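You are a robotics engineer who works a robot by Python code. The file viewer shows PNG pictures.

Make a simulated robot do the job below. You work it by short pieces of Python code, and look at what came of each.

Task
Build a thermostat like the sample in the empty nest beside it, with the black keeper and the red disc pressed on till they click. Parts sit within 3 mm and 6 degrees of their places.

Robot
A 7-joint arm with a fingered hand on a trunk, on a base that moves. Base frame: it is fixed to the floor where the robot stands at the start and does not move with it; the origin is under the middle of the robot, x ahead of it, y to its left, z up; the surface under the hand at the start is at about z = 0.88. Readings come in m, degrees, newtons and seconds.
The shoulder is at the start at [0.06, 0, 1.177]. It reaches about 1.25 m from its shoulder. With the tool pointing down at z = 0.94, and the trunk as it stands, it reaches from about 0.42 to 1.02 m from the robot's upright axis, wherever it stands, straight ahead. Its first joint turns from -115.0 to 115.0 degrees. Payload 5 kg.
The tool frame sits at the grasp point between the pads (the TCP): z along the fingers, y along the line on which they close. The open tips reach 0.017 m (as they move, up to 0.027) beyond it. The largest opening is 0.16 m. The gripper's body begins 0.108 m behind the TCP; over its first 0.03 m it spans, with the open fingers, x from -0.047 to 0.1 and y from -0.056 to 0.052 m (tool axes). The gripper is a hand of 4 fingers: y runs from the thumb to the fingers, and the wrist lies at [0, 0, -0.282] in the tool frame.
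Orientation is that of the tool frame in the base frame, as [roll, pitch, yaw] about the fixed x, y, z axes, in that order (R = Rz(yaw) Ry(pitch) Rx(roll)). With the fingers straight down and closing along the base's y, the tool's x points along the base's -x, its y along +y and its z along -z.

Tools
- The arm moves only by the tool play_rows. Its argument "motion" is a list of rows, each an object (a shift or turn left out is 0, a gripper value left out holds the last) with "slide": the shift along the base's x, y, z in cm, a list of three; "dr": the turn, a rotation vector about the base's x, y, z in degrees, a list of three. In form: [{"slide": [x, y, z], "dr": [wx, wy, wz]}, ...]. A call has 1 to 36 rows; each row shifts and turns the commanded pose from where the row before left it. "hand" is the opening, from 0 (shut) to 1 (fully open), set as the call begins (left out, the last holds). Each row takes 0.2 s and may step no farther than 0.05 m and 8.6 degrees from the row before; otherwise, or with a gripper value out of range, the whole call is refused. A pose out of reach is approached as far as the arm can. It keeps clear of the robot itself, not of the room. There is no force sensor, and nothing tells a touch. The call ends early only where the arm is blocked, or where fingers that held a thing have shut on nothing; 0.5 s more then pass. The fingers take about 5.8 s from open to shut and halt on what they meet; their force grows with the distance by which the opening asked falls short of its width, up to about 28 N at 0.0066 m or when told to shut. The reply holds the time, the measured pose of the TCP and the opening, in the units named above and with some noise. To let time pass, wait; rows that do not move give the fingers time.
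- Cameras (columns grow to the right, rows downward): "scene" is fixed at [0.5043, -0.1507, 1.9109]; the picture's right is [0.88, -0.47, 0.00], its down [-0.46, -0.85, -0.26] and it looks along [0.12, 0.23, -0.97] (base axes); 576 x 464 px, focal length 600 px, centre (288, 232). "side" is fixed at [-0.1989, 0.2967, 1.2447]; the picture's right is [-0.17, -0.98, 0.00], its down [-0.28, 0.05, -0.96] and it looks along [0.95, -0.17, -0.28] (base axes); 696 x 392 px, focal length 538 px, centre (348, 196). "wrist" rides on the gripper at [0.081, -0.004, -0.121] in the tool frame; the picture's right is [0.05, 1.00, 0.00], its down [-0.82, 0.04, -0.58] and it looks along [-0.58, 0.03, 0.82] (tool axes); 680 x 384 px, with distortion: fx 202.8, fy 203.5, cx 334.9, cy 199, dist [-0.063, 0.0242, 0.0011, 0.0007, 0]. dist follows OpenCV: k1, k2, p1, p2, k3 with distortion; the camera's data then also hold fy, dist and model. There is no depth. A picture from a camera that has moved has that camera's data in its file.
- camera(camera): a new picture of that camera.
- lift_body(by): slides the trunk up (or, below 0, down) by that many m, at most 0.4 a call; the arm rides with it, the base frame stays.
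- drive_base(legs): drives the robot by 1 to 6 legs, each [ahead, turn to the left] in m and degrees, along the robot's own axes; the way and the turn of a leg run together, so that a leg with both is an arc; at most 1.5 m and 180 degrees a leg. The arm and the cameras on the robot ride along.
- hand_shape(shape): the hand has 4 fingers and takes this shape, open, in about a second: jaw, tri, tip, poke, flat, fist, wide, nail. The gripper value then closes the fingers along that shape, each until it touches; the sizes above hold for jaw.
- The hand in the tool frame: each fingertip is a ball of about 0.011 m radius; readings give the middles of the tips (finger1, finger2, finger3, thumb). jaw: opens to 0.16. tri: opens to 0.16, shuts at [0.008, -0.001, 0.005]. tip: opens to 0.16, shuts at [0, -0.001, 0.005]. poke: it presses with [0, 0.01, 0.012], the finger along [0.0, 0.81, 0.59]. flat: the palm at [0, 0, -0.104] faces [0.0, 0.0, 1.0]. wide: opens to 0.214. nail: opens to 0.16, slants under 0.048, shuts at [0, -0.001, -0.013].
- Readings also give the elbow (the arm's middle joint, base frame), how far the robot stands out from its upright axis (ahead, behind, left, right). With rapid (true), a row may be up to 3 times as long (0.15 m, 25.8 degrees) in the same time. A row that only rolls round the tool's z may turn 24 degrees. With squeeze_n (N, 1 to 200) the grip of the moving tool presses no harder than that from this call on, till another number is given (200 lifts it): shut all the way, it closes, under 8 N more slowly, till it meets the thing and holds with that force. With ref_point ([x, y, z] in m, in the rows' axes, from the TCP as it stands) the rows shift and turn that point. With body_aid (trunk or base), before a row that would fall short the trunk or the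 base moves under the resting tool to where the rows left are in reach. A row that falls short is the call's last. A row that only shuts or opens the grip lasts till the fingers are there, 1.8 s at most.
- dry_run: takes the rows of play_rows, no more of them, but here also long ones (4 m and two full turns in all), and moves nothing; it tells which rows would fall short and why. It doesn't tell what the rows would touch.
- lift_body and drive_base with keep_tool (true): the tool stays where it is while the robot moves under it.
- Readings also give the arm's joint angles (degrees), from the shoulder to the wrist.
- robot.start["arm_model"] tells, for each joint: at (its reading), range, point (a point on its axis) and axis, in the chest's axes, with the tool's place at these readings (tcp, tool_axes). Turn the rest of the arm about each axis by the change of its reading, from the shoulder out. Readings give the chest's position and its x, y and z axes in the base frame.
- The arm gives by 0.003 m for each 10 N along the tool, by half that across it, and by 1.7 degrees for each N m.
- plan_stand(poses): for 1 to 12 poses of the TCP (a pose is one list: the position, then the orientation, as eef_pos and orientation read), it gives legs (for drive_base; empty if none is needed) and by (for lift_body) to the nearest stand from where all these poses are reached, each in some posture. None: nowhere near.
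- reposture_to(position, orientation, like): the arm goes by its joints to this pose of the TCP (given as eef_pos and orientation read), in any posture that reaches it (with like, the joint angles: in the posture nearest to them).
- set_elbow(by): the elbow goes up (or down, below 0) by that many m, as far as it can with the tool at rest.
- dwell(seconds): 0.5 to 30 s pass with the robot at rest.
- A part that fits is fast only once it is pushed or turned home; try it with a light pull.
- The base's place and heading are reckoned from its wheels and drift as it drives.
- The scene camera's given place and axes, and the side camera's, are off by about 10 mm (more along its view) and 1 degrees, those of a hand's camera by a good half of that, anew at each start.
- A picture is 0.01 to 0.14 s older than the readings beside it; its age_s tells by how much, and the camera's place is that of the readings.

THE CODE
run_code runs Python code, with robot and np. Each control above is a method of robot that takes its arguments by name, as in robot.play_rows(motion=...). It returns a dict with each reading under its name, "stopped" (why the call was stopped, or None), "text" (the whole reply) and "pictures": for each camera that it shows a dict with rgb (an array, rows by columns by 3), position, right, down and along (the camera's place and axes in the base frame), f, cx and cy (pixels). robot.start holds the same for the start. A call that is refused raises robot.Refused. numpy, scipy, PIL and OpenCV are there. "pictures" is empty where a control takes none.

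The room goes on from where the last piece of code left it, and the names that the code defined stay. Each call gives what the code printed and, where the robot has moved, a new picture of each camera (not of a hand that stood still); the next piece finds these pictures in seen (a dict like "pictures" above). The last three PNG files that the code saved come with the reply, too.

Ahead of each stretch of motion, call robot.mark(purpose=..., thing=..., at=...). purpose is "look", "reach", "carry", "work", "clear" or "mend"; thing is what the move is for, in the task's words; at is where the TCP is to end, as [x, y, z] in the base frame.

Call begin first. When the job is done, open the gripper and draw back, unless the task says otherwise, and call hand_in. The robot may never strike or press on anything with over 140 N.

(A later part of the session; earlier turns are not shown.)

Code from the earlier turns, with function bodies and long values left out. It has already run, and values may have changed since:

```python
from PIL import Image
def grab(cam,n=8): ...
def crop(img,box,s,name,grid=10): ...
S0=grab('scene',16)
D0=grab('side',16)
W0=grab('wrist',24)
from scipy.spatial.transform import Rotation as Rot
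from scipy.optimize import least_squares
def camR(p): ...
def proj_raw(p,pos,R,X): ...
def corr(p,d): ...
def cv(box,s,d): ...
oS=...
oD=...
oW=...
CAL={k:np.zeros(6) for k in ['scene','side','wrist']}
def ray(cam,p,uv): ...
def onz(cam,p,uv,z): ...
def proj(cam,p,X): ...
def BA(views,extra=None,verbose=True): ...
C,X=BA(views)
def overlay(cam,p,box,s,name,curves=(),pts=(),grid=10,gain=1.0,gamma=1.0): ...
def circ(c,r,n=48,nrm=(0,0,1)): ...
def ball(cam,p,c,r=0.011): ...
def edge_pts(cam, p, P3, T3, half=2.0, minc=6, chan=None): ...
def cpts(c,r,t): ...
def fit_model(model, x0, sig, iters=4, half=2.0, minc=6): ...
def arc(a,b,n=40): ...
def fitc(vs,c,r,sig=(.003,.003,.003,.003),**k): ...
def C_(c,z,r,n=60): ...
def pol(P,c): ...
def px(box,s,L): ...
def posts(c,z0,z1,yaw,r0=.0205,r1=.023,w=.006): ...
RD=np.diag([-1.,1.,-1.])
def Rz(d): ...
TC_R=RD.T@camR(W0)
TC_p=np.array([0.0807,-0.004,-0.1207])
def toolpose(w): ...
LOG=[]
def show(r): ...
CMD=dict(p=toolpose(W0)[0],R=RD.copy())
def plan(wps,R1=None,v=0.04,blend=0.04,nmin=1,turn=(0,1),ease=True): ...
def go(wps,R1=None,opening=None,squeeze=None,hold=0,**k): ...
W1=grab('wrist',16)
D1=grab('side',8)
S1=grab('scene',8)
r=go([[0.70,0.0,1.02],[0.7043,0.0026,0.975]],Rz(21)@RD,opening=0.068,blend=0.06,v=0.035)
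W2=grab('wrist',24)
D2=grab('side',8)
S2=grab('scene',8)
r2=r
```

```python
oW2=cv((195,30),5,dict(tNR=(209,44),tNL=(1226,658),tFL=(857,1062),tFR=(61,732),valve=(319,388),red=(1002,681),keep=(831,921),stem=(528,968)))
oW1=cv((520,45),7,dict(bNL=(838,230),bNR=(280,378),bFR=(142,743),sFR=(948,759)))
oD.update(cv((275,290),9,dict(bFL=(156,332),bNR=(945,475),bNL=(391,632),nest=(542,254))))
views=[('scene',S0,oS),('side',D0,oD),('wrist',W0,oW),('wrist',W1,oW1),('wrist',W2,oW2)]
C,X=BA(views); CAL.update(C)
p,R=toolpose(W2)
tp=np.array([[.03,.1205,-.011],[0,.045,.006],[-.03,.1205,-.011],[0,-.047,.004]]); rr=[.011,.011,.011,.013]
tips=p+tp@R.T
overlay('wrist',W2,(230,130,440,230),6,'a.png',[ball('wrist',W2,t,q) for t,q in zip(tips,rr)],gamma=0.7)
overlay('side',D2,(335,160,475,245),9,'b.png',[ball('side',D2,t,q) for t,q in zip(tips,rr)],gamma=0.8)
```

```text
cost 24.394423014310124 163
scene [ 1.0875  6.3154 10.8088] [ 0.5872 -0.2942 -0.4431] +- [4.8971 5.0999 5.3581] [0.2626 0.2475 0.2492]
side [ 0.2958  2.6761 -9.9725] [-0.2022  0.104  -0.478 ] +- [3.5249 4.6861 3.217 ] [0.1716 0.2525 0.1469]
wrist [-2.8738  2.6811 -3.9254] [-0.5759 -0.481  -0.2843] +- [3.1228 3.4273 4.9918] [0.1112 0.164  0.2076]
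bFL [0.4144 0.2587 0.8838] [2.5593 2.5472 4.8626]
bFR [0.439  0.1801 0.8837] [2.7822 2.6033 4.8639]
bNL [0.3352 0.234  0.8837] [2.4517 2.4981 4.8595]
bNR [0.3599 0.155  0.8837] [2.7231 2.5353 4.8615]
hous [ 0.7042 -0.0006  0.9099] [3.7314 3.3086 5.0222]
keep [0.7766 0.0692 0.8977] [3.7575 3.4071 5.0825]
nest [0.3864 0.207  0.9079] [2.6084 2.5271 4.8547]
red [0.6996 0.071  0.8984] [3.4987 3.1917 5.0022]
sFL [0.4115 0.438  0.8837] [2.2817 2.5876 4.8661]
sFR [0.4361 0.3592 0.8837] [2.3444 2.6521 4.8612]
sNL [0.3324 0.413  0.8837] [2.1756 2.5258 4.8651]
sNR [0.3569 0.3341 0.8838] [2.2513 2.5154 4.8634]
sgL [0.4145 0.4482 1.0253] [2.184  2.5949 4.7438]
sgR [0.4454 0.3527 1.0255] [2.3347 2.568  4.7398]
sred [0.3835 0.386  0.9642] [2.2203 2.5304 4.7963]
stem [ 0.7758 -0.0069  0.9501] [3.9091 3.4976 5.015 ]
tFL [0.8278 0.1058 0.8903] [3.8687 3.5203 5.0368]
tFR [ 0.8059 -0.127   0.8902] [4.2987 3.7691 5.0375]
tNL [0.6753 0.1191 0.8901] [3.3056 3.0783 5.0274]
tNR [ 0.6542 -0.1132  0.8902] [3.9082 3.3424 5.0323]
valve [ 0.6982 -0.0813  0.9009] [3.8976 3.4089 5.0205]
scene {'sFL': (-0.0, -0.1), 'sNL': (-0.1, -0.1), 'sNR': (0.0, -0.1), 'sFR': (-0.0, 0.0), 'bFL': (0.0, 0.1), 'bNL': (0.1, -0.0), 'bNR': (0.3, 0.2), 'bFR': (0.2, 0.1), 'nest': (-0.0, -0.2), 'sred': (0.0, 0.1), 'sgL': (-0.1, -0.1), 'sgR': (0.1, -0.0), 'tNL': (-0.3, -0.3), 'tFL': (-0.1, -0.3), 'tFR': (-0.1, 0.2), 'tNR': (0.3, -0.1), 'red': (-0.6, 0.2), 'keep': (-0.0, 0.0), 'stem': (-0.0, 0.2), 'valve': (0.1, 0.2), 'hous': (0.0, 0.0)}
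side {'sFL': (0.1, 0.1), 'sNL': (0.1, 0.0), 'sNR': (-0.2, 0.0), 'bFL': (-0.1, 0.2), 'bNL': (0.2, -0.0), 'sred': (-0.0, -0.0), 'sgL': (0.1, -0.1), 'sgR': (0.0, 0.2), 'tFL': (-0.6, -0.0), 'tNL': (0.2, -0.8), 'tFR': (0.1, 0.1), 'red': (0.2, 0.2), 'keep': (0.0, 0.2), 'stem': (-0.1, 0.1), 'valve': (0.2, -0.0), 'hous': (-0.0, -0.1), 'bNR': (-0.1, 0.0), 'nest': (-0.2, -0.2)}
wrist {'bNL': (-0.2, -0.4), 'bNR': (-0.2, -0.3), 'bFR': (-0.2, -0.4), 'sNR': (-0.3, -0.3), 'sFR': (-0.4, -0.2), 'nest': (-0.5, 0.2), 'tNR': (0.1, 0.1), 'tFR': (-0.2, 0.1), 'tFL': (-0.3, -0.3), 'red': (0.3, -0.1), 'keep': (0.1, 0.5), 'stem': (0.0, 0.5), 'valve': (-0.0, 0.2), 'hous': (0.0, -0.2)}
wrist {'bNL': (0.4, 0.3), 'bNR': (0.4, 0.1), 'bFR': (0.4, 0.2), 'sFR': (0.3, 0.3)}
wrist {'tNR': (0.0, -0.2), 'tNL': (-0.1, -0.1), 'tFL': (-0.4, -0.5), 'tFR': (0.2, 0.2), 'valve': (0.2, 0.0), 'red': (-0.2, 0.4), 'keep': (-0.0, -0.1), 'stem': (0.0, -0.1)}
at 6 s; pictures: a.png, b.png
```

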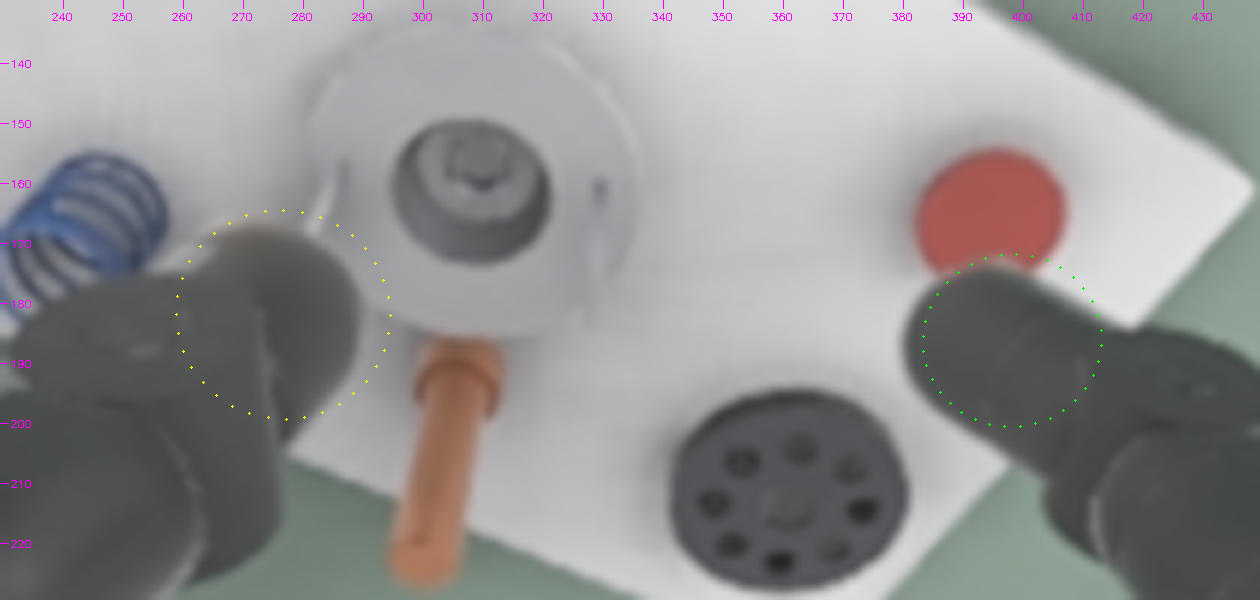

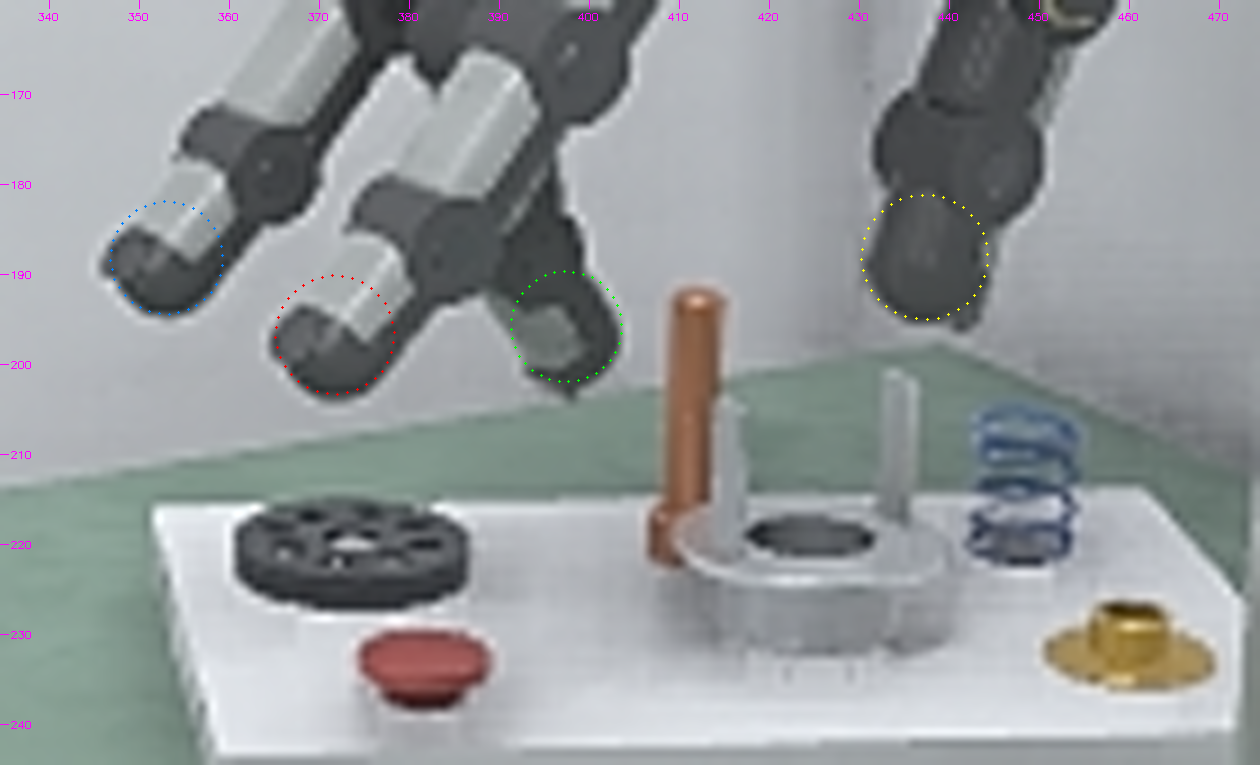

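```python
def ball_edges(cam,p,c,r,a0,a1,half,n=14,minc=5):
    # image angles a0..a1 (deg, 0=right, 90=down)
    o,Rc=corr(p,CAL[cam]); d=(c-o)/np.linalg.norm(c-o)
    a=Rc[:,0]-d*(d@Rc[:,0]); a/=np.linalg.norm(a); b=np.cross(d,a)
    t=arc(a0,a1,n); f=lambda t:c+r*(np.cos(t)[:,None]*a+np.sin(t)[:,None]*b)
    e,nn,ok=edge_pts(cam,p,f(t),f(t+1e-3),half,minc,chan=[1/3]*3)
    return e[ok>0]
BALLS=[]
def addball(cam,pic,w,tpos,kind,a0,a1,half):
    p,R=toolpose(w); c=p+R@np.array(tpos)
    e=ball_edges(cam,pic,c,[.0108,.0125][kind],a0,a1,half); BALLS.append((cam,pic,c,kind,e)); return len(e)
print(addball('wrist',W2,W2,tp[1],0,130,260,5),addball('wrist',W2,W2,tp[3],1,-80,30,6),
      addball('wrist',W1,W1,[0,.091,.006],0,165,280,6),addball('wrist',W1,W1,[0,-.093,.004],1,-100,0,7),
      addball('wrist',W0,W0,[.03,.091,.006],0,165,280,6),
      addball('side',D2,W2,tp[0],0,40,150,2),addball('side',D2,W2,tp[2],0,40,150,2),addball('side',D2,W2,tp[1],0,-20,60,2),addball('side',D2,W2,tp[3],1,80,180,2),
      addball('scene',S1,W1,tp[0],0,220,320,4),addball('scene',S1,W1,tp[2],0,220,320,4))
def raydist(cam,p,d6,c,e):
    old=CAL[cam]; CAL[cam]=d6; o,d=ray(cam,p,e); CAL[cam]=old
    return np.linalg.norm(np.cross(d,c-o),axis=1)
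RB=[.0108,.0125]
def extra(C,X):
    r=[]
    for cam,p,c,kind,e in BALLS:
        r+=list((raydist(cam,p,C[cam],c,e)-RB[kind])/dict(wrist=.0005,side=.0012,scene=.003)[cam])
    return r
for it in range(3):
    C,X=BA(views,extra,verbose=it==2); CAL.update(C)
    ds=[(cam,kind,raydist(cam,p,C[cam],c,e)) for cam,p,c,kind,e in BALLS]
    RB=[np.concatenate([d for cam,k,d in ds if k==kk and cam=='wrist']).mean() for kk in (0,1)]; print(RB)
for d in ds: print(d[0],d[1],(d[2]*1000).round(1))
overlay('wrist',W2,(230,130,440,230),6,'a.png',[ball('wrist',W2,t,q) for t,q in zip(tips,rr)],gamma=0.7)
```

```text
14 14 14 14 14 14 14 14 14 14 14
[np.float64(0.010683185343604358), np.float64(0.012346573463748492)]
[np.float64(0.010597787681142954), np.float64(0.012216560853298543)]
cost 52.276611010695014 317
scene [ 5.152  16.3529 15.4421] [ 1.1501 -0.6765 -0.5091] +- [3.2328 3.1677 1.382 ] [0.1818 0.1794 0.0955]
side [ 0.8226  0.1597 -9.324 ] [-0.2709  0.0645 -0.5246] +- [1.992  2.2827 1.8486] [0.1398 0.1161 0.1157]
wrist [ 0.3256  1.997  -5.845 ] [-0.5574 -0.5585 -0.2549] +- [0.231  0.2157 0.2404] [0.0748 0.0608 0.0641]
bFL [0.4123 0.2585 0.887 ] [0.7819 0.8511 0.7905]
bFR [0.4369 0.1803 0.8869] [0.6001 0.8064 0.7978]
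bNL [0.3337 0.2339 0.8869] [0.5105 0.8747 0.7904]
bNR [0.3582 0.1553 0.887 ] [0.4967 0.7317 0.789 ]
hous [0.7008 0.0007 0.9127] [0.7723 0.5155 0.8623]
keep [0.7728 0.0703 0.9005] [0.7174 0.4867 0.882 ]
nest [0.3846 0.207  0.9109] [0.5752 0.7662 0.9189]
red [0.6963 0.0721 0.9012] [0.5305 0.4588 0.7847]
sFL [0.409  0.4372 0.887 ] [0.9782 1.1703 0.792 ]
sFR [0.4342 0.3584 0.8869] [0.6799 1.1593 0.8003]
sNL [0.3303 0.4122 0.887 ] [0.8833 1.1832 0.8025]
sNR [0.3552 0.3336 0.887 ] [0.6632 1.0085 0.7981]
sgL [0.412  0.4471 1.0277] [0.9507 1.128  0.8643]
sgR [0.4431 0.3518 1.0278] [0.9044 0.9373 0.8504]
sred [0.3812 0.3852 0.9671] [0.8771 1.0516 0.9356]
stem [ 0.7718 -0.0053  0.9526] [0.7788 0.3753 0.8296]
tFL [0.8237 0.1067 0.893 ] [0.7829 0.5777 0.602 ]
tFR [ 0.8018 -0.1245  0.8929] [0.6992 0.479  0.6018]
tNL [0.6722 0.1199 0.8928] [0.4339 0.4912 0.5949]
tNR [ 0.6512 -0.1107  0.8929] [0.3765 0.3964 0.6064]
valve [ 0.6949 -0.0791  0.9035] [0.4876 0.3665 0.8628]
scene {'sFL': (0.2, 0.2), 'sNL': (0.1, 0.1), 'sNR': (0.2, -0.1), 'sFR': (0.4, 0.2), 'bFL': (-0.0, 0.1), 'bNL': (0.0, -0.1), 'bNR': (-0.0, 0.1), 'bFR': (-0.0, 0.1), 'nest': (-0.3, -0.4), 'sred': (-0.0, -0.0), 'sgL': (-0.1, -0.2), 'sgR': (-0.1, -0.4), 'tNL': (-0.3, -0.3), 'tFL': (0.0, -0.2), 'tFR': (0.0, 0.3), 'tNR': (0.1, -0.2), 'red': (-0.6, 0.2), 'keep': (-0.0, 0.0), 'stem': (-0.2, -0.1), 'valve': (0.0, 0.1), 'hous': (-0.0, -0.0)}
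side {'sFL': (-0.2, 0.1), 'sNL': (-0.1, 0.1), 'sNR': (-0.2, -0.0), 'bFL': (-0.0, 0.2), 'bNL': (0.2, -0.1), 'sred': (0.0, 0.0), 'sgL': (0.1, -0.0), 'sgR': (0.3, 0.3), 'tFL': (-0.6, -0.0), 'tNL': (0.2, -0.7), 'tFR': (0.0, 0.3), 'red': (0.1, 0.1), 'keep': (0.0, 0.2), 'stem': (-0.1, 0.2), 'valve': (0.0, 0.1), 'hous': (-0.0, -0.1), 'bNR': (-0.1, 0.0), 'nest': (-0.1, -0.2)}
wrist {'bNL': (-0.5, -0.4), 'bNR': (-0.5, -0.3), 'bFR': (-0.4, -0.4), 'sNR': (-0.2, -0.5), 'sFR': (-0.5, -0.2), 'nest': (-0.8, 0.2), 'tNR': (0.3, 0.2), 'tFR': (-0.1, 0.0), 'tFL': (-0.3, -0.3), 'red': (0.2, -0.0), 'keep': (0.1, 0.5), 'stem': (0.0, 0.4), 'valve': (0.0, 0.3), 'hous': (-0.1, -0.1)}
wrist {'bNL': (0.4, 0.3), 'bNR': (0.3, 0.1), 'bFR': (0.4, 0.3), 'sFR': (0.6, 0.4)}
wrist {'tNR': (-0.1, -0.1), 'tNL': (-0.1, -0.1), 'tFL': (-0.3, -0.5), 'tFR': (0.2, 0.2), 'valve': (0.0, -0.0), 'red': (-0.2, 0.4), 'keep': (0.0, -0.1), 'stem': (-0.2, -0.1)}
[np.float64(0.010537205849794437), np.float64(0.012106855221257967)]
wrist 0 [10.2 10.1 10.  10.2 10.2 10.4 10.3 10.3 10.4 10.2  9.8  9.9 10.  10.1]
wrist 1 [11.8 12.1 11.7 11.9 12.  12.  12.1 12.2 12.3 11.9 11.7 11.6 11.7 11.8]
wrist 0 [10.7 10.7 10.6 10.8 10.8 10.7 10.6 10.5 10.5 10.4 10.3 10.5 10.6 10.5]
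wrist 1 [12.1 12.2 12.2 12.2 12.3 12.4 12.3 12.3 12.4 12.4 12.3 12.3 12.3 12.5]
wrist 0 [10.5 10.6 10.9 10.9 10.9 10.9 11.1 11.1 11.1 11.  10.9 10.8 10.7 10.8]
side 0 [11.  10.8 10.9 10.9 10.7 11.  11.  10.9 10.6 10.5 10.5 10.3 10.4 10.6]
side 0 [10.6 10.2 10.3 10.4 10.3 10.1 10.1 10.2 10.4 10.5 10.3 10.3 10.5 10.5]
side 0 [10.   9.8 10.  10.4 10.4 10.6 10.6 10.8 10.7 10.6 10.6 10.5 10.8 10.7]
side 1 [12.7 12.6 12.6 12.9 12.4 12.3 12.1 12.3 12.3 12.1 12.1 12.7 13.  12.5]
scene 0 [13.3 13.2 12.7 12.7 12.7 12.9 11.8 11.  10.3 10.   9.7  9.6  9.4  9.3]
scene 0 [12.9 13.3 13.2 12.8 12.9 13.1 13.1 11.9 11.6 10.9 10.6 10.4 10.4 10.3]
at 6 s; pictures: a.png
```

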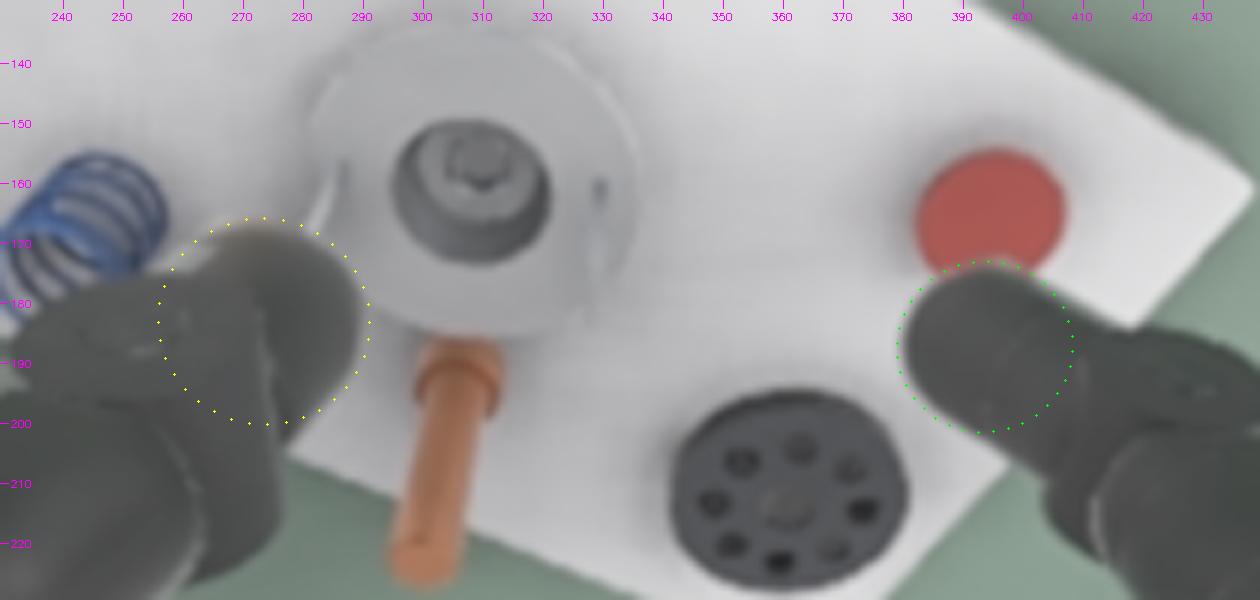

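```python
def eefR(r): return Rot.from_euler('xyz',r['orientation'],degrees=True).as_matrix()
# camera mount from all readings so far
def remount():
    global TC_R,TC_p
    L=LOG
    TC_R=Rot.from_matrix([eefR(r).T@camR(w) for r,w in L]).mean().as_matrix()
    TC_p=np.array([0.081,-0.004,-0.121])
remount()
def fuse(w,r):
    # mean of the two noisy pose readings -> stored as the picture's pose
    w.setdefault('raw',{k:np.array(w[k]) for k in ['position','right','down','along']})
    p,R=toolpose(w['raw']); p=(p+np.array(r['eef_pos']))/2; R=Rot.from_matrix([R,eefR(r)]).mean().as_matrix()
    w['p0'],w['R0']=p,R; setpose(w,p,R)
def setpose(w,p,R):
    w['tp'],w['tR']=p,R; M=R@TC_R; w['position']=p+R@TC_p; w['right'],w['down'],w['along']=M.T
fuse(W0,LOG[0][0]); fuse(W1,LOG[1][0]); fuse(W2,LOG[2][0])
TB=[(W2,tp[1]),(W2,tp[3]),(W1,[0,.091,.006]),(W1,[0,-.093,.004]),(W0,[.03,.091,.006]),(W2,tp[0]),(W2,tp[2]),(W2,tp[1]),(W2,tp[3])]
BL=[(b[0],b[1],w,np.array(t),b[3],b[4]) for b,(w,t) in zip(BALLS,TB)]
def BA2(views,BL,X0,verbose=True):
    names=sorted({k for v in views for k in v[2]}); cams=['scene','side','wrist']
    Ws=[]
    for w in [v[1] for v in views if v[0]=='wrist']+[b[2] for b in BL]:
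        if not any(w is a for a in Ws): Ws.append(w)
    n0=20+6*len(Ws)
    def unpack(x,apply=True):
        if apply:
            for i,c in enumerate(cams): CAL[c]=x[6*i:6*i+6]
            for i,w in enumerate(Ws):
                d=x[20+6*i:26+6*i]; setpose(w,w['p0']+d[:3],Rot.from_rotvec(d[3:]).as_matrix()@w['R0'])
        return {n:x[n0+3*i:n0+3+3*i] for i,n in enumerate(names)}
    def res(x):
        X=unpack(x); r=[]
        for cam,p,o in views:
            ks=list(o); r+=list(((proj(cam,p,np.array([X[k] for k in ks]))-np.array([o[k] for k in ks]))/0.3).ravel())
        for c in cams:
            k=0.6 if c=='wrist' else 1
            r+=list(CAL[c][:3]/(k*np.array([0.007,0.007,0.012])))+list(CAL[c][3:]/(k*np.radians(0.7)))
        for g in (['sFL','sNL','sNR','sFR','bFL','bNL','bNR','bFR'],['tNL','tFL','tFR','tNR']):
            z=np.array([X[k][2] for k in g]); r+=list((z-z.mean())/0.0001)
        r.append((X['sgL'][2]-X['sgR'][2])/0.0005)
        r+=list((np.mean([X[k][:2] for k in ['bFL','bNL','bNR','bFR']],0)-X['nest'][:2])/0.0002)
        r+=list((np.mean([X[k][:2] for k in ['sFL','sNL','sNR','sFR']],0)-X['sred'][:2])/0.0003)
        r+=list((x[18:20]-[.0107,.0124])/.0005)
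        r+=list((x[20:n0].reshape(-1,6)/np.r_[[.0005]*3,[np.radians(.07)]*3]).ravel())
        for cam,p,w,t,kind,e in BL:
            o,d=ray(cam,p,e); r+=list((np.linalg.norm(np.cross(d,w['tp']+w['tR']@t-o),axis=1)-x[18+kind])/dict(wrist=.0007,side=.0012)[cam])
        return np.array(r)
    x0=np.r_[np.concatenate([CAL[c] for c in cams]),.0107,.0124,np.zeros(6*len(Ws)),np.ravel([X0[n] for n in names])]
    s=least_squares(res,x0,x_scale=0.001,loss='soft_l1',f_scale=2,max_nfev=25)
    X=unpack(s.x); sd=np.sqrt(np.diag(np.linalg.pinv(s.jac.T@s.jac))); Xs=unpack(sd,False)
    if verbose:
        print('cost',s.cost,len(s.fun),'radii',s.x[18:20])
        for i,c in enumerate(cams): print(c,CAL[c][:3]*1000,np.degrees(CAL[c][3:]),'+-',sd[6*i:6*i+3]*1000,np.degrees(sd[6*i+3:6*i+6]))
        for d in s.x[20:n0].reshape(-1,6): print('  pose',d[:3]*1000,np.degrees(d[3:]))
        for n in names: print(n,X[n],(Xs[n]*1000).round(1))
    return X
X=BA2(views,BL,X)
zf=X['hous'][2]
h=onz('wrist',W2,(308.3,161.3),zf); print(h)
for vs in ([('wrist',W2)],[('scene',S2,arc(150,270))],[('side',D2)]):
    print(vs[0][0],fitc(vs,h,.0139,sig=(.003,.003,1e-5,.0003)))
hh,q=fitc([('wrist',W2),('side',D2),('scene',S2,arc(150,270))],h,.0139); print(hh,q)
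cur=[posts(hh,zf,zf+.032,110,.021,.023,.005),C_(hh,zf,.029),C_(hh,zf,.0139)]
overlay('wrist',W2,(270,125,345,195),14,'a.png',cur,gamma=1.5,gain=1.4)
overlay('side',D2,(400,190,450,240),18,'b.png',cur)
```

```text
cost 36.59065941443549 311 radii [0.0103 0.0123]
scene [ 2.3661  5.1357 15.0204] [ 0.5179 -0.5652 -0.2424] +- [3.6133 3.5103 1.8113] [0.1979 0.2008 0.1163]
side [-1.5047 -4.0534 -6.6749] [-0.5201  0.2391 -0.4529] +- [2.049  2.3521 1.9927] [0.1449 0.125  0.0949]
wrist [ 0.6622  2.8058 -5.6127] [-0.3102 -0.5508 -0.047 ] +- [0.4033 0.3836 0.4229] [0.1234 0.1042 0.0966]
  pose [ 0.1454 -0.3914  0.0701] [-0.0648 -0.0473  0.0226]
  pose [-0.0282  0.6463  0.5504] [ 0.1024 -0.0016 -0.0101]
  pose [-0.1145 -0.1675 -0.6527] [-0.0305  0.0189 -0.0028]
bFL [0.4124 0.2586 0.8891] [0.9 0.9 1. ]
bFR [0.4367 0.1804 0.8891] [0.7 0.8 1. ]
bNL [0.3339 0.2345 0.8891] [0.8 0.9 1. ]
bNR [0.3582 0.156  0.8891] [0.7 0.8 1. ]
hous [0.6999 0.0006 0.9128] [0.8 0.6 0.9]
keep [0.772  0.0696 0.9004] [0.8 0.7 1. ]
nest [0.385  0.2074 0.9127] [0.8 0.8 1. ]
red [0.6957 0.0717 0.9014] [0.7 0.6 0.9]
sFL [0.41   0.4365 0.8891] [1.1 1.2 1. ]
sFR [0.4344 0.3581 0.8891] [0.9 1.2 1. ]
sNL [0.3317 0.412  0.8891] [1.1 1.2 1. ]
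sNR [0.3559 0.3335 0.8891] [0.9 1.1 1. ]
sgL [0.414  0.4466 1.0292] [1.2 1.2 1. ]
sgR [0.4444 0.3517 1.0294] [1.1 1.  1. ]
sred [0.3829 0.385  0.9688] [1.  1.1 1.1]
stem [ 0.771  -0.0057  0.9523] [0.8 0.6 0.9]
tFL [0.8227 0.1058 0.8928] [1.  0.8 0.9]
tFR [ 0.8003 -0.1249  0.8928] [0.9 0.7 0.9]
tNL [0.6718 0.1197 0.8928] [0.7 0.7 0.9]
tNR [ 0.65   -0.1108  0.8928] [0.6 0.6 0.9]
valve [ 0.6938 -0.0792  0.9037] [0.7 0.6 1. ]
[ 0.7231 -0.0183  0.9128]
wrist (array([ 0.7238, -0.0182,  0.9128,  0.0138]), (0.12, 60))
scene (array([ 0.7234, -0.0182,  0.9128,  0.0138]), (0.17, 40))
side (array([ 0.7233, -0.0183,  0.9128,  0.0135]), (0.15, 60))
[ 0.7237 -0.0183  0.9128  0.0138] (0.19, 160)
at 6 s; pictures: a.png, b.png
```

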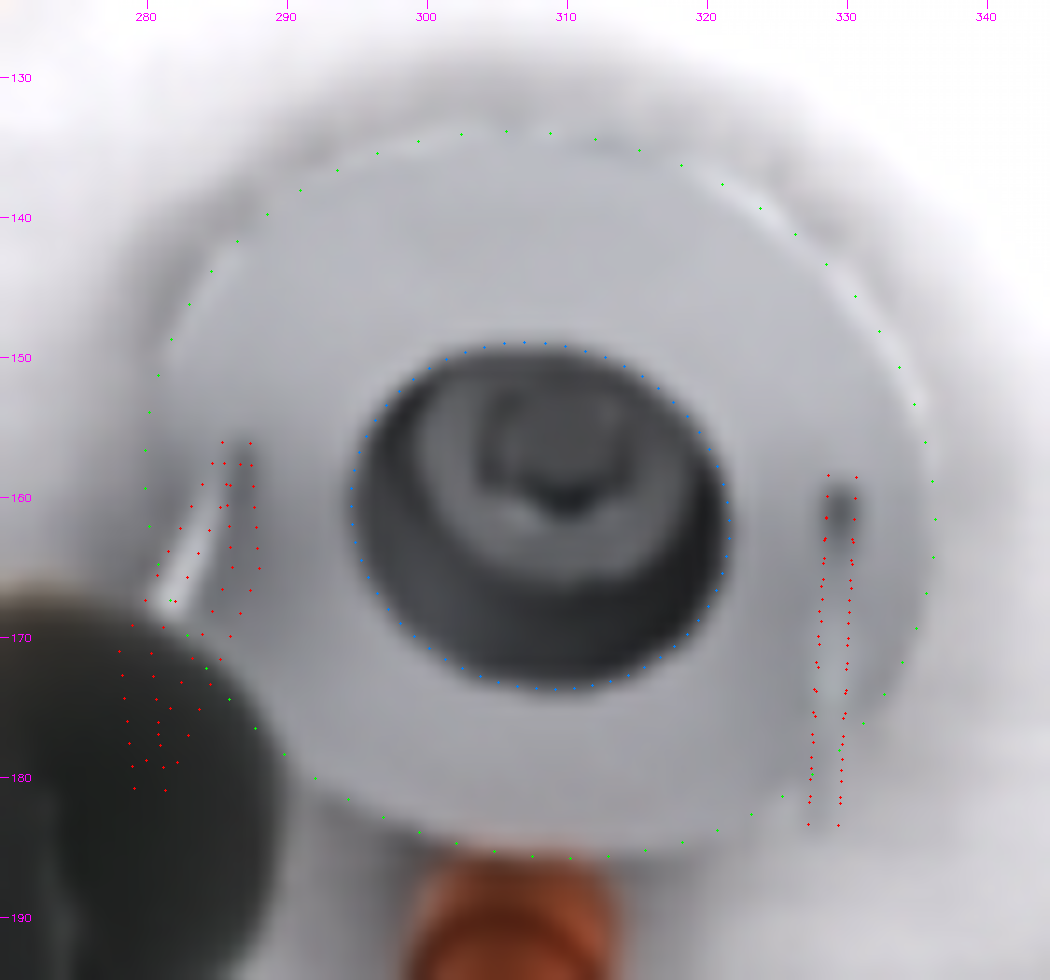

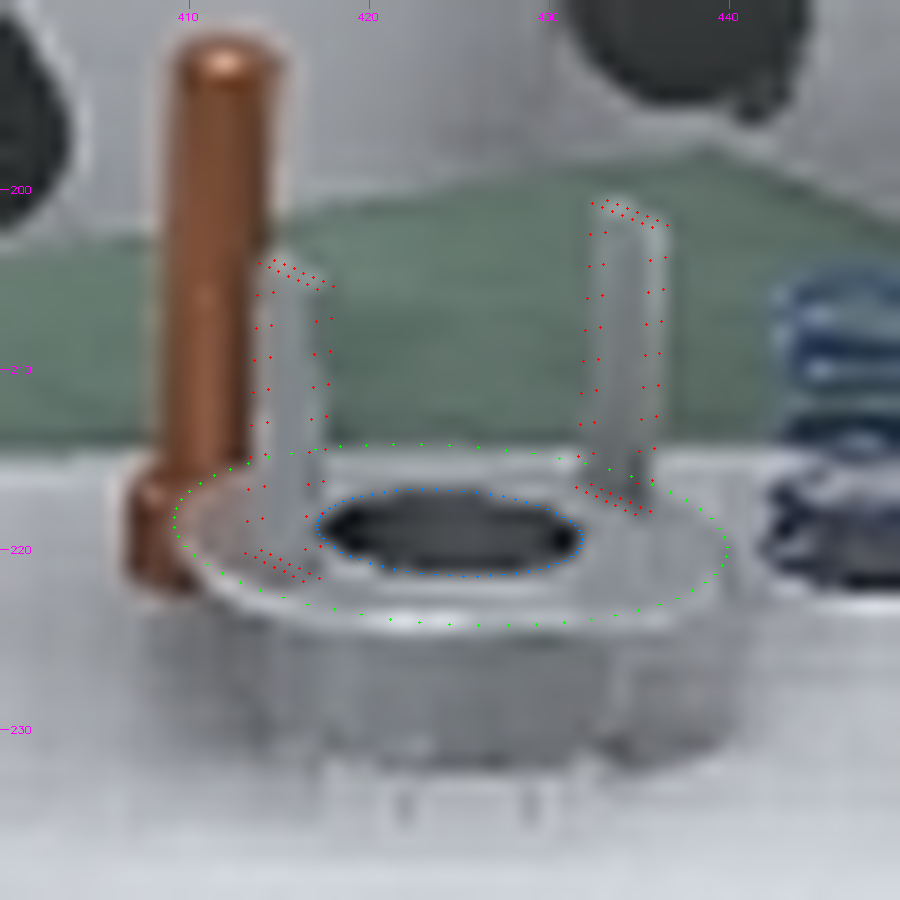

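```python
def axis_circle(cam,p,c,uvs):
    uvs=np.array(uvs,float)
    def res(x):
        return np.linalg.norm(np.atleast_2d(onz(cam,p,uvs,x[0]))[:,:2]-np.array(c)[:2],axis=1)-x[1]
    s=least_squares(res,[0.9,0.008],x_scale=0.001); return s.x,(s.fun*1000).round(1)
print('floor W',axis_circle('wrist',W2,hh,px((270,125),14,[(415,440),(450,520),(560,585),(640,568),(688,490)])))
print('hole W',axis_circle('wrist',W2,hh,px((270,125),14,[(475,450),(495,497),(565,520),(622,490),(632,450)])))
print('floor S',axis_circle('scene',S0,X['hous'],px((325,235),18,[(482,338),(400,375),(560,372),(594,450),(560,530)])))
print('hole S',axis_circle('scene',S0,X['hous'],px((325,235),18,[(480,393),(415,455),(543,455),(480,522)])))
s_=X['stem']; zt=X['tNL'][2]
cur=[C_(s_,s_[2],.0055,30),C_(s_,zt,.009,30),C_(s_,zt+.010,.009,30)]
a=overlay('wrist',W2,(285,175,325,235),16,None,cur,gamma=1.0,gain=1.4)
b=overlay('side',D2,(398,185,428,230),21,None,cur)
c=overlay('wrist',W2,(288,140,328,180),24,None,[],gain=2.2)
Image.fromarray(np.hstack([a[:940],b[:940]])).save('a.png'); Image.fromarray(c).save('b.png')
```

```text
floor W (array([0.9018, 0.0105]), array([ 0.3, -0.5,  0.1,  0.4, -0.2]))
hole W (array([0.9008, 0.0059]), array([ 0.5,  0.3, -0.4, -0.3, -0.2]))
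floor S (array([0.9051, 0.0104]), array([ 0.2,  0.1, -0.1, -0.2,  0. ]))
hole S (array([0.9007, 0.0061]), array([ 0.2,  0. , -0.2,  0. ]))
at 6 s; pictures: a.png, b.png
```

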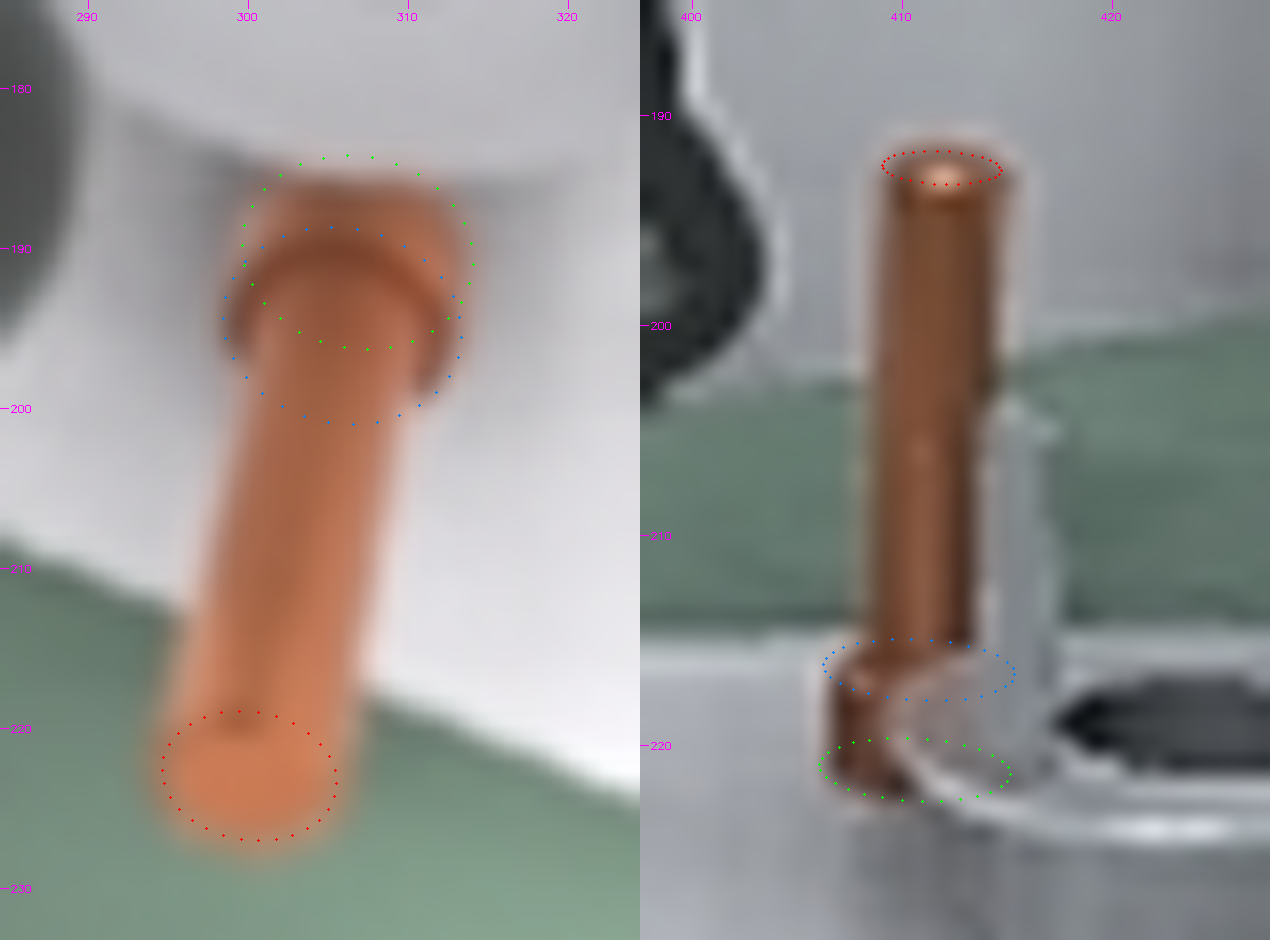

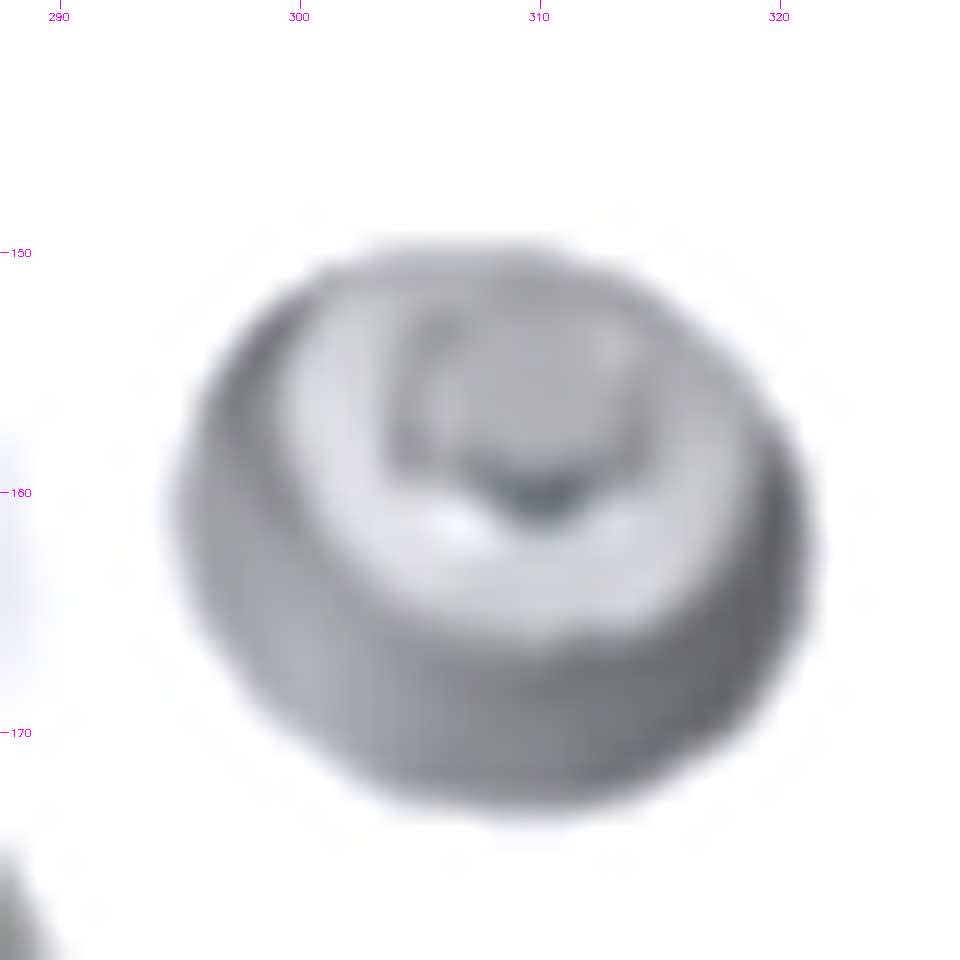

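```python
robot.mark(purpose='reach',thing='grey housing of the thermostat',at=[0.7236,-0.0183,0.940])
r=go([[0.7236,-0.0186,0.972],[0.7236,-0.0186,0.940]],Rz(20)@RD,opening=0.060,blend=0.012,v=0.015,hold=1)
def look(r,n=20):
    w=grab('wrist',n); fuse(w,r); print('fused',w['tp'],np.degrees(Rot.from_matrix(w['tR']@RD.T).as_rotvec()).round(2),'fused-cmd',(w['tp']-CMD['p'])*1000)
    return w,grab('side',6),grab('scene',6)
W3,D3,S3=look(r); r3=r
def intool(w,P): return (np.array(P)[:3]-w['tp'])@w['tR']
h3,q=fitc([('wrist',W3)],hh[:3],.0139,sig=(.003,.003,1e-5,.0003),half=3); print(h3,q,intool(W3,h3)*1000)
print(fitc([('side',D3)],hh[:3],.0139,sig=(.003,.003,1e-5,.0003)))
def tipballs(cam,pic,w,r): return [ball(cam,pic,w['tp']+w['tR']@np.array(r['fingertips'][i]),q) for i,q in ((1,.0103),(3,.0123))]
cur=[posts(hh,zf,zf+.032,110,.021,.023,.005),C_(hh,zf,.029),C_(hh,zf,.0139)]
overlay('wrist',W3,(260,110,410,220),8,'a.png',cur+tipballs('wrist',W3,W3,r),gain=1.3)
overlay('side',D3,(380,180,470,250),12,'b.png',cur+tipballs('side',D3,W3,r))
```

```text
8 rows
t 7.5 stopped None eef [0.7237, -0.0193, 0.9393] [179.7, 0.1, -159.7] open 0.0599
   tool(cam) [ 0.7237 -0.0203  0.9385] [ 0.3   0.06 20.37] cmd [ 0.7236 -0.0186  0.94  ] [ 0.  0. 20.]
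   tips [[0.0299, 0.1243, -0.0152], [0.0003, 0.0403, 0.0056], [-0.0305, 0.1245, -0.0148], [0.0003, -0.0425, 0.0049]] joints [21.6, 33.7, 26.5, 101.4, -18.7, 49.3, -96.9] chest [-0.0003, 0.0001, 1.0969]
fused [ 0.7237 -0.0198  0.9389] [ 0.31  0.01 20.33] fused-cmd [ 0.0995 -1.1789 -1.0952]
[ 0.7235 -0.0194  0.9128  0.0138] (0.14, 60) [ 0.0986  0.3273 26.0998]
(array([ 0.7233, -0.0184,  0.9128,  0.0134]), (0.16, 60))
at 8 s; pictures: scene, wrist, side, a.png, b.png
```

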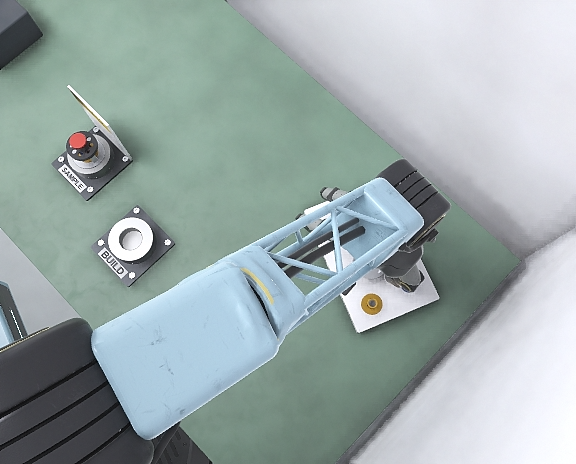

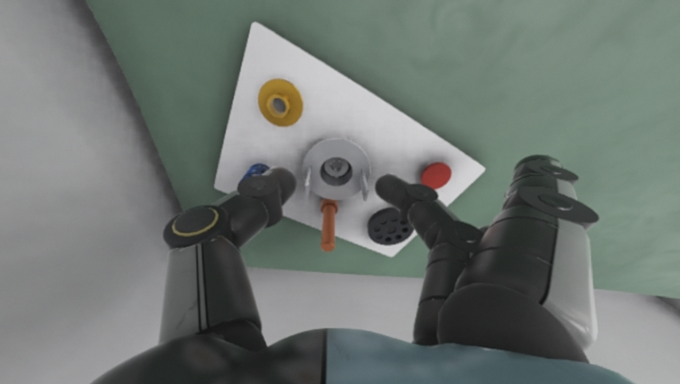

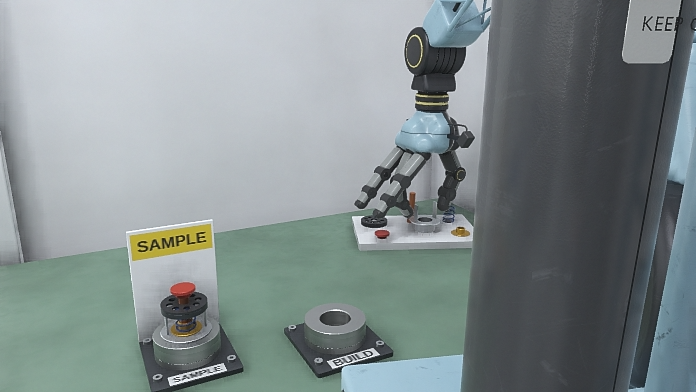

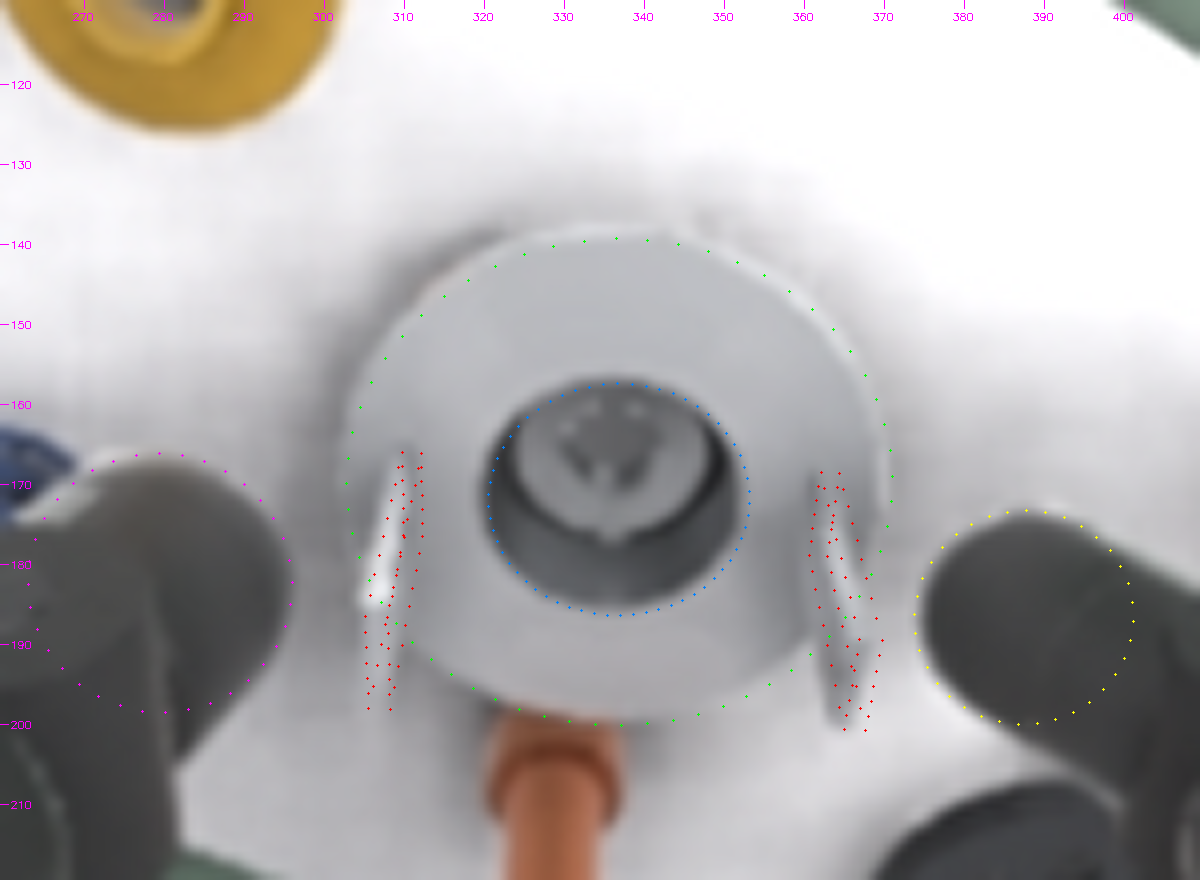

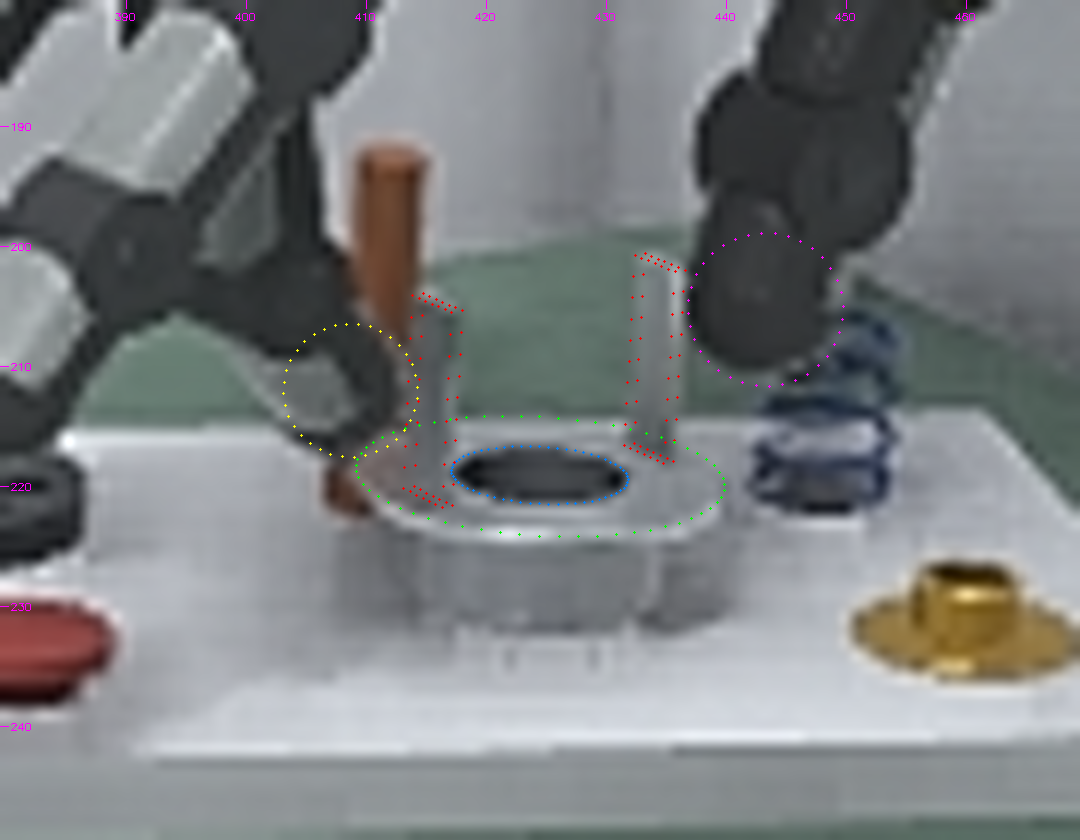

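```python
def grip(opening,squeeze=None,n=1):
    kw=dict(hand=float(opening/0.16))
    if squeeze is not None: kw['squeeze_n']=squeeze
    r=robot.play_rows(motion=[dict(slide=[0,0,0])]*n,**kw); show(r); return r
r=grip(0,10)
W4,D4,S4=look(r); r4=r
h4,q=fitc([('wrist',W4)],hh[:3],.0139,sig=(.003,.003,1e-5,.0003),half=3); print(h4,q,intool(W4,h4)*1000)
overlay('wrist',W4,(260,110,410,220),8,'a.png',cur+tipballs('wrist',W4,W4,r),gain=1.3)
overlay('side',D4,(380,180,470,250),12,'b.png',cur+tipballs('side',D4,W4,r))
```

```text
t 9.2 stopped None eef [0.7239, -0.0193, 0.9391] [179.7, 0.2, -159.7] open 0.0419
   tool(cam) [ 0.7239 -0.0203  0.9384] [ 0.28  0.02 20.39] cmd [ 0.7236 -0.0186  0.94  ] [ 0.  0. 20.]
   tips [[0.0297, 0.1121, -0.0039], [0.0001, 0.0307, 0.0058], [-0.03, 0.112, -0.0038], [0.0004, -0.0318, 0.0045]] joints [21.6, 33.7, 26.5, 101.5, -18.7, 49.3, -96.9] chest [-0.0002, 0.0001, 1.0969]
fused [ 0.7239 -0.0198  0.9387] [ 0.31 -0.06 20.34] fused-cmd [ 0.2951 -1.178  -1.2669]
[ 0.7239 -0.0191  0.9128  0.0138] (0.14, 60) [-0.2084  0.5019 25.9294]
at 9 s; pictures: scene, wrist, side, a.png, b.png
```

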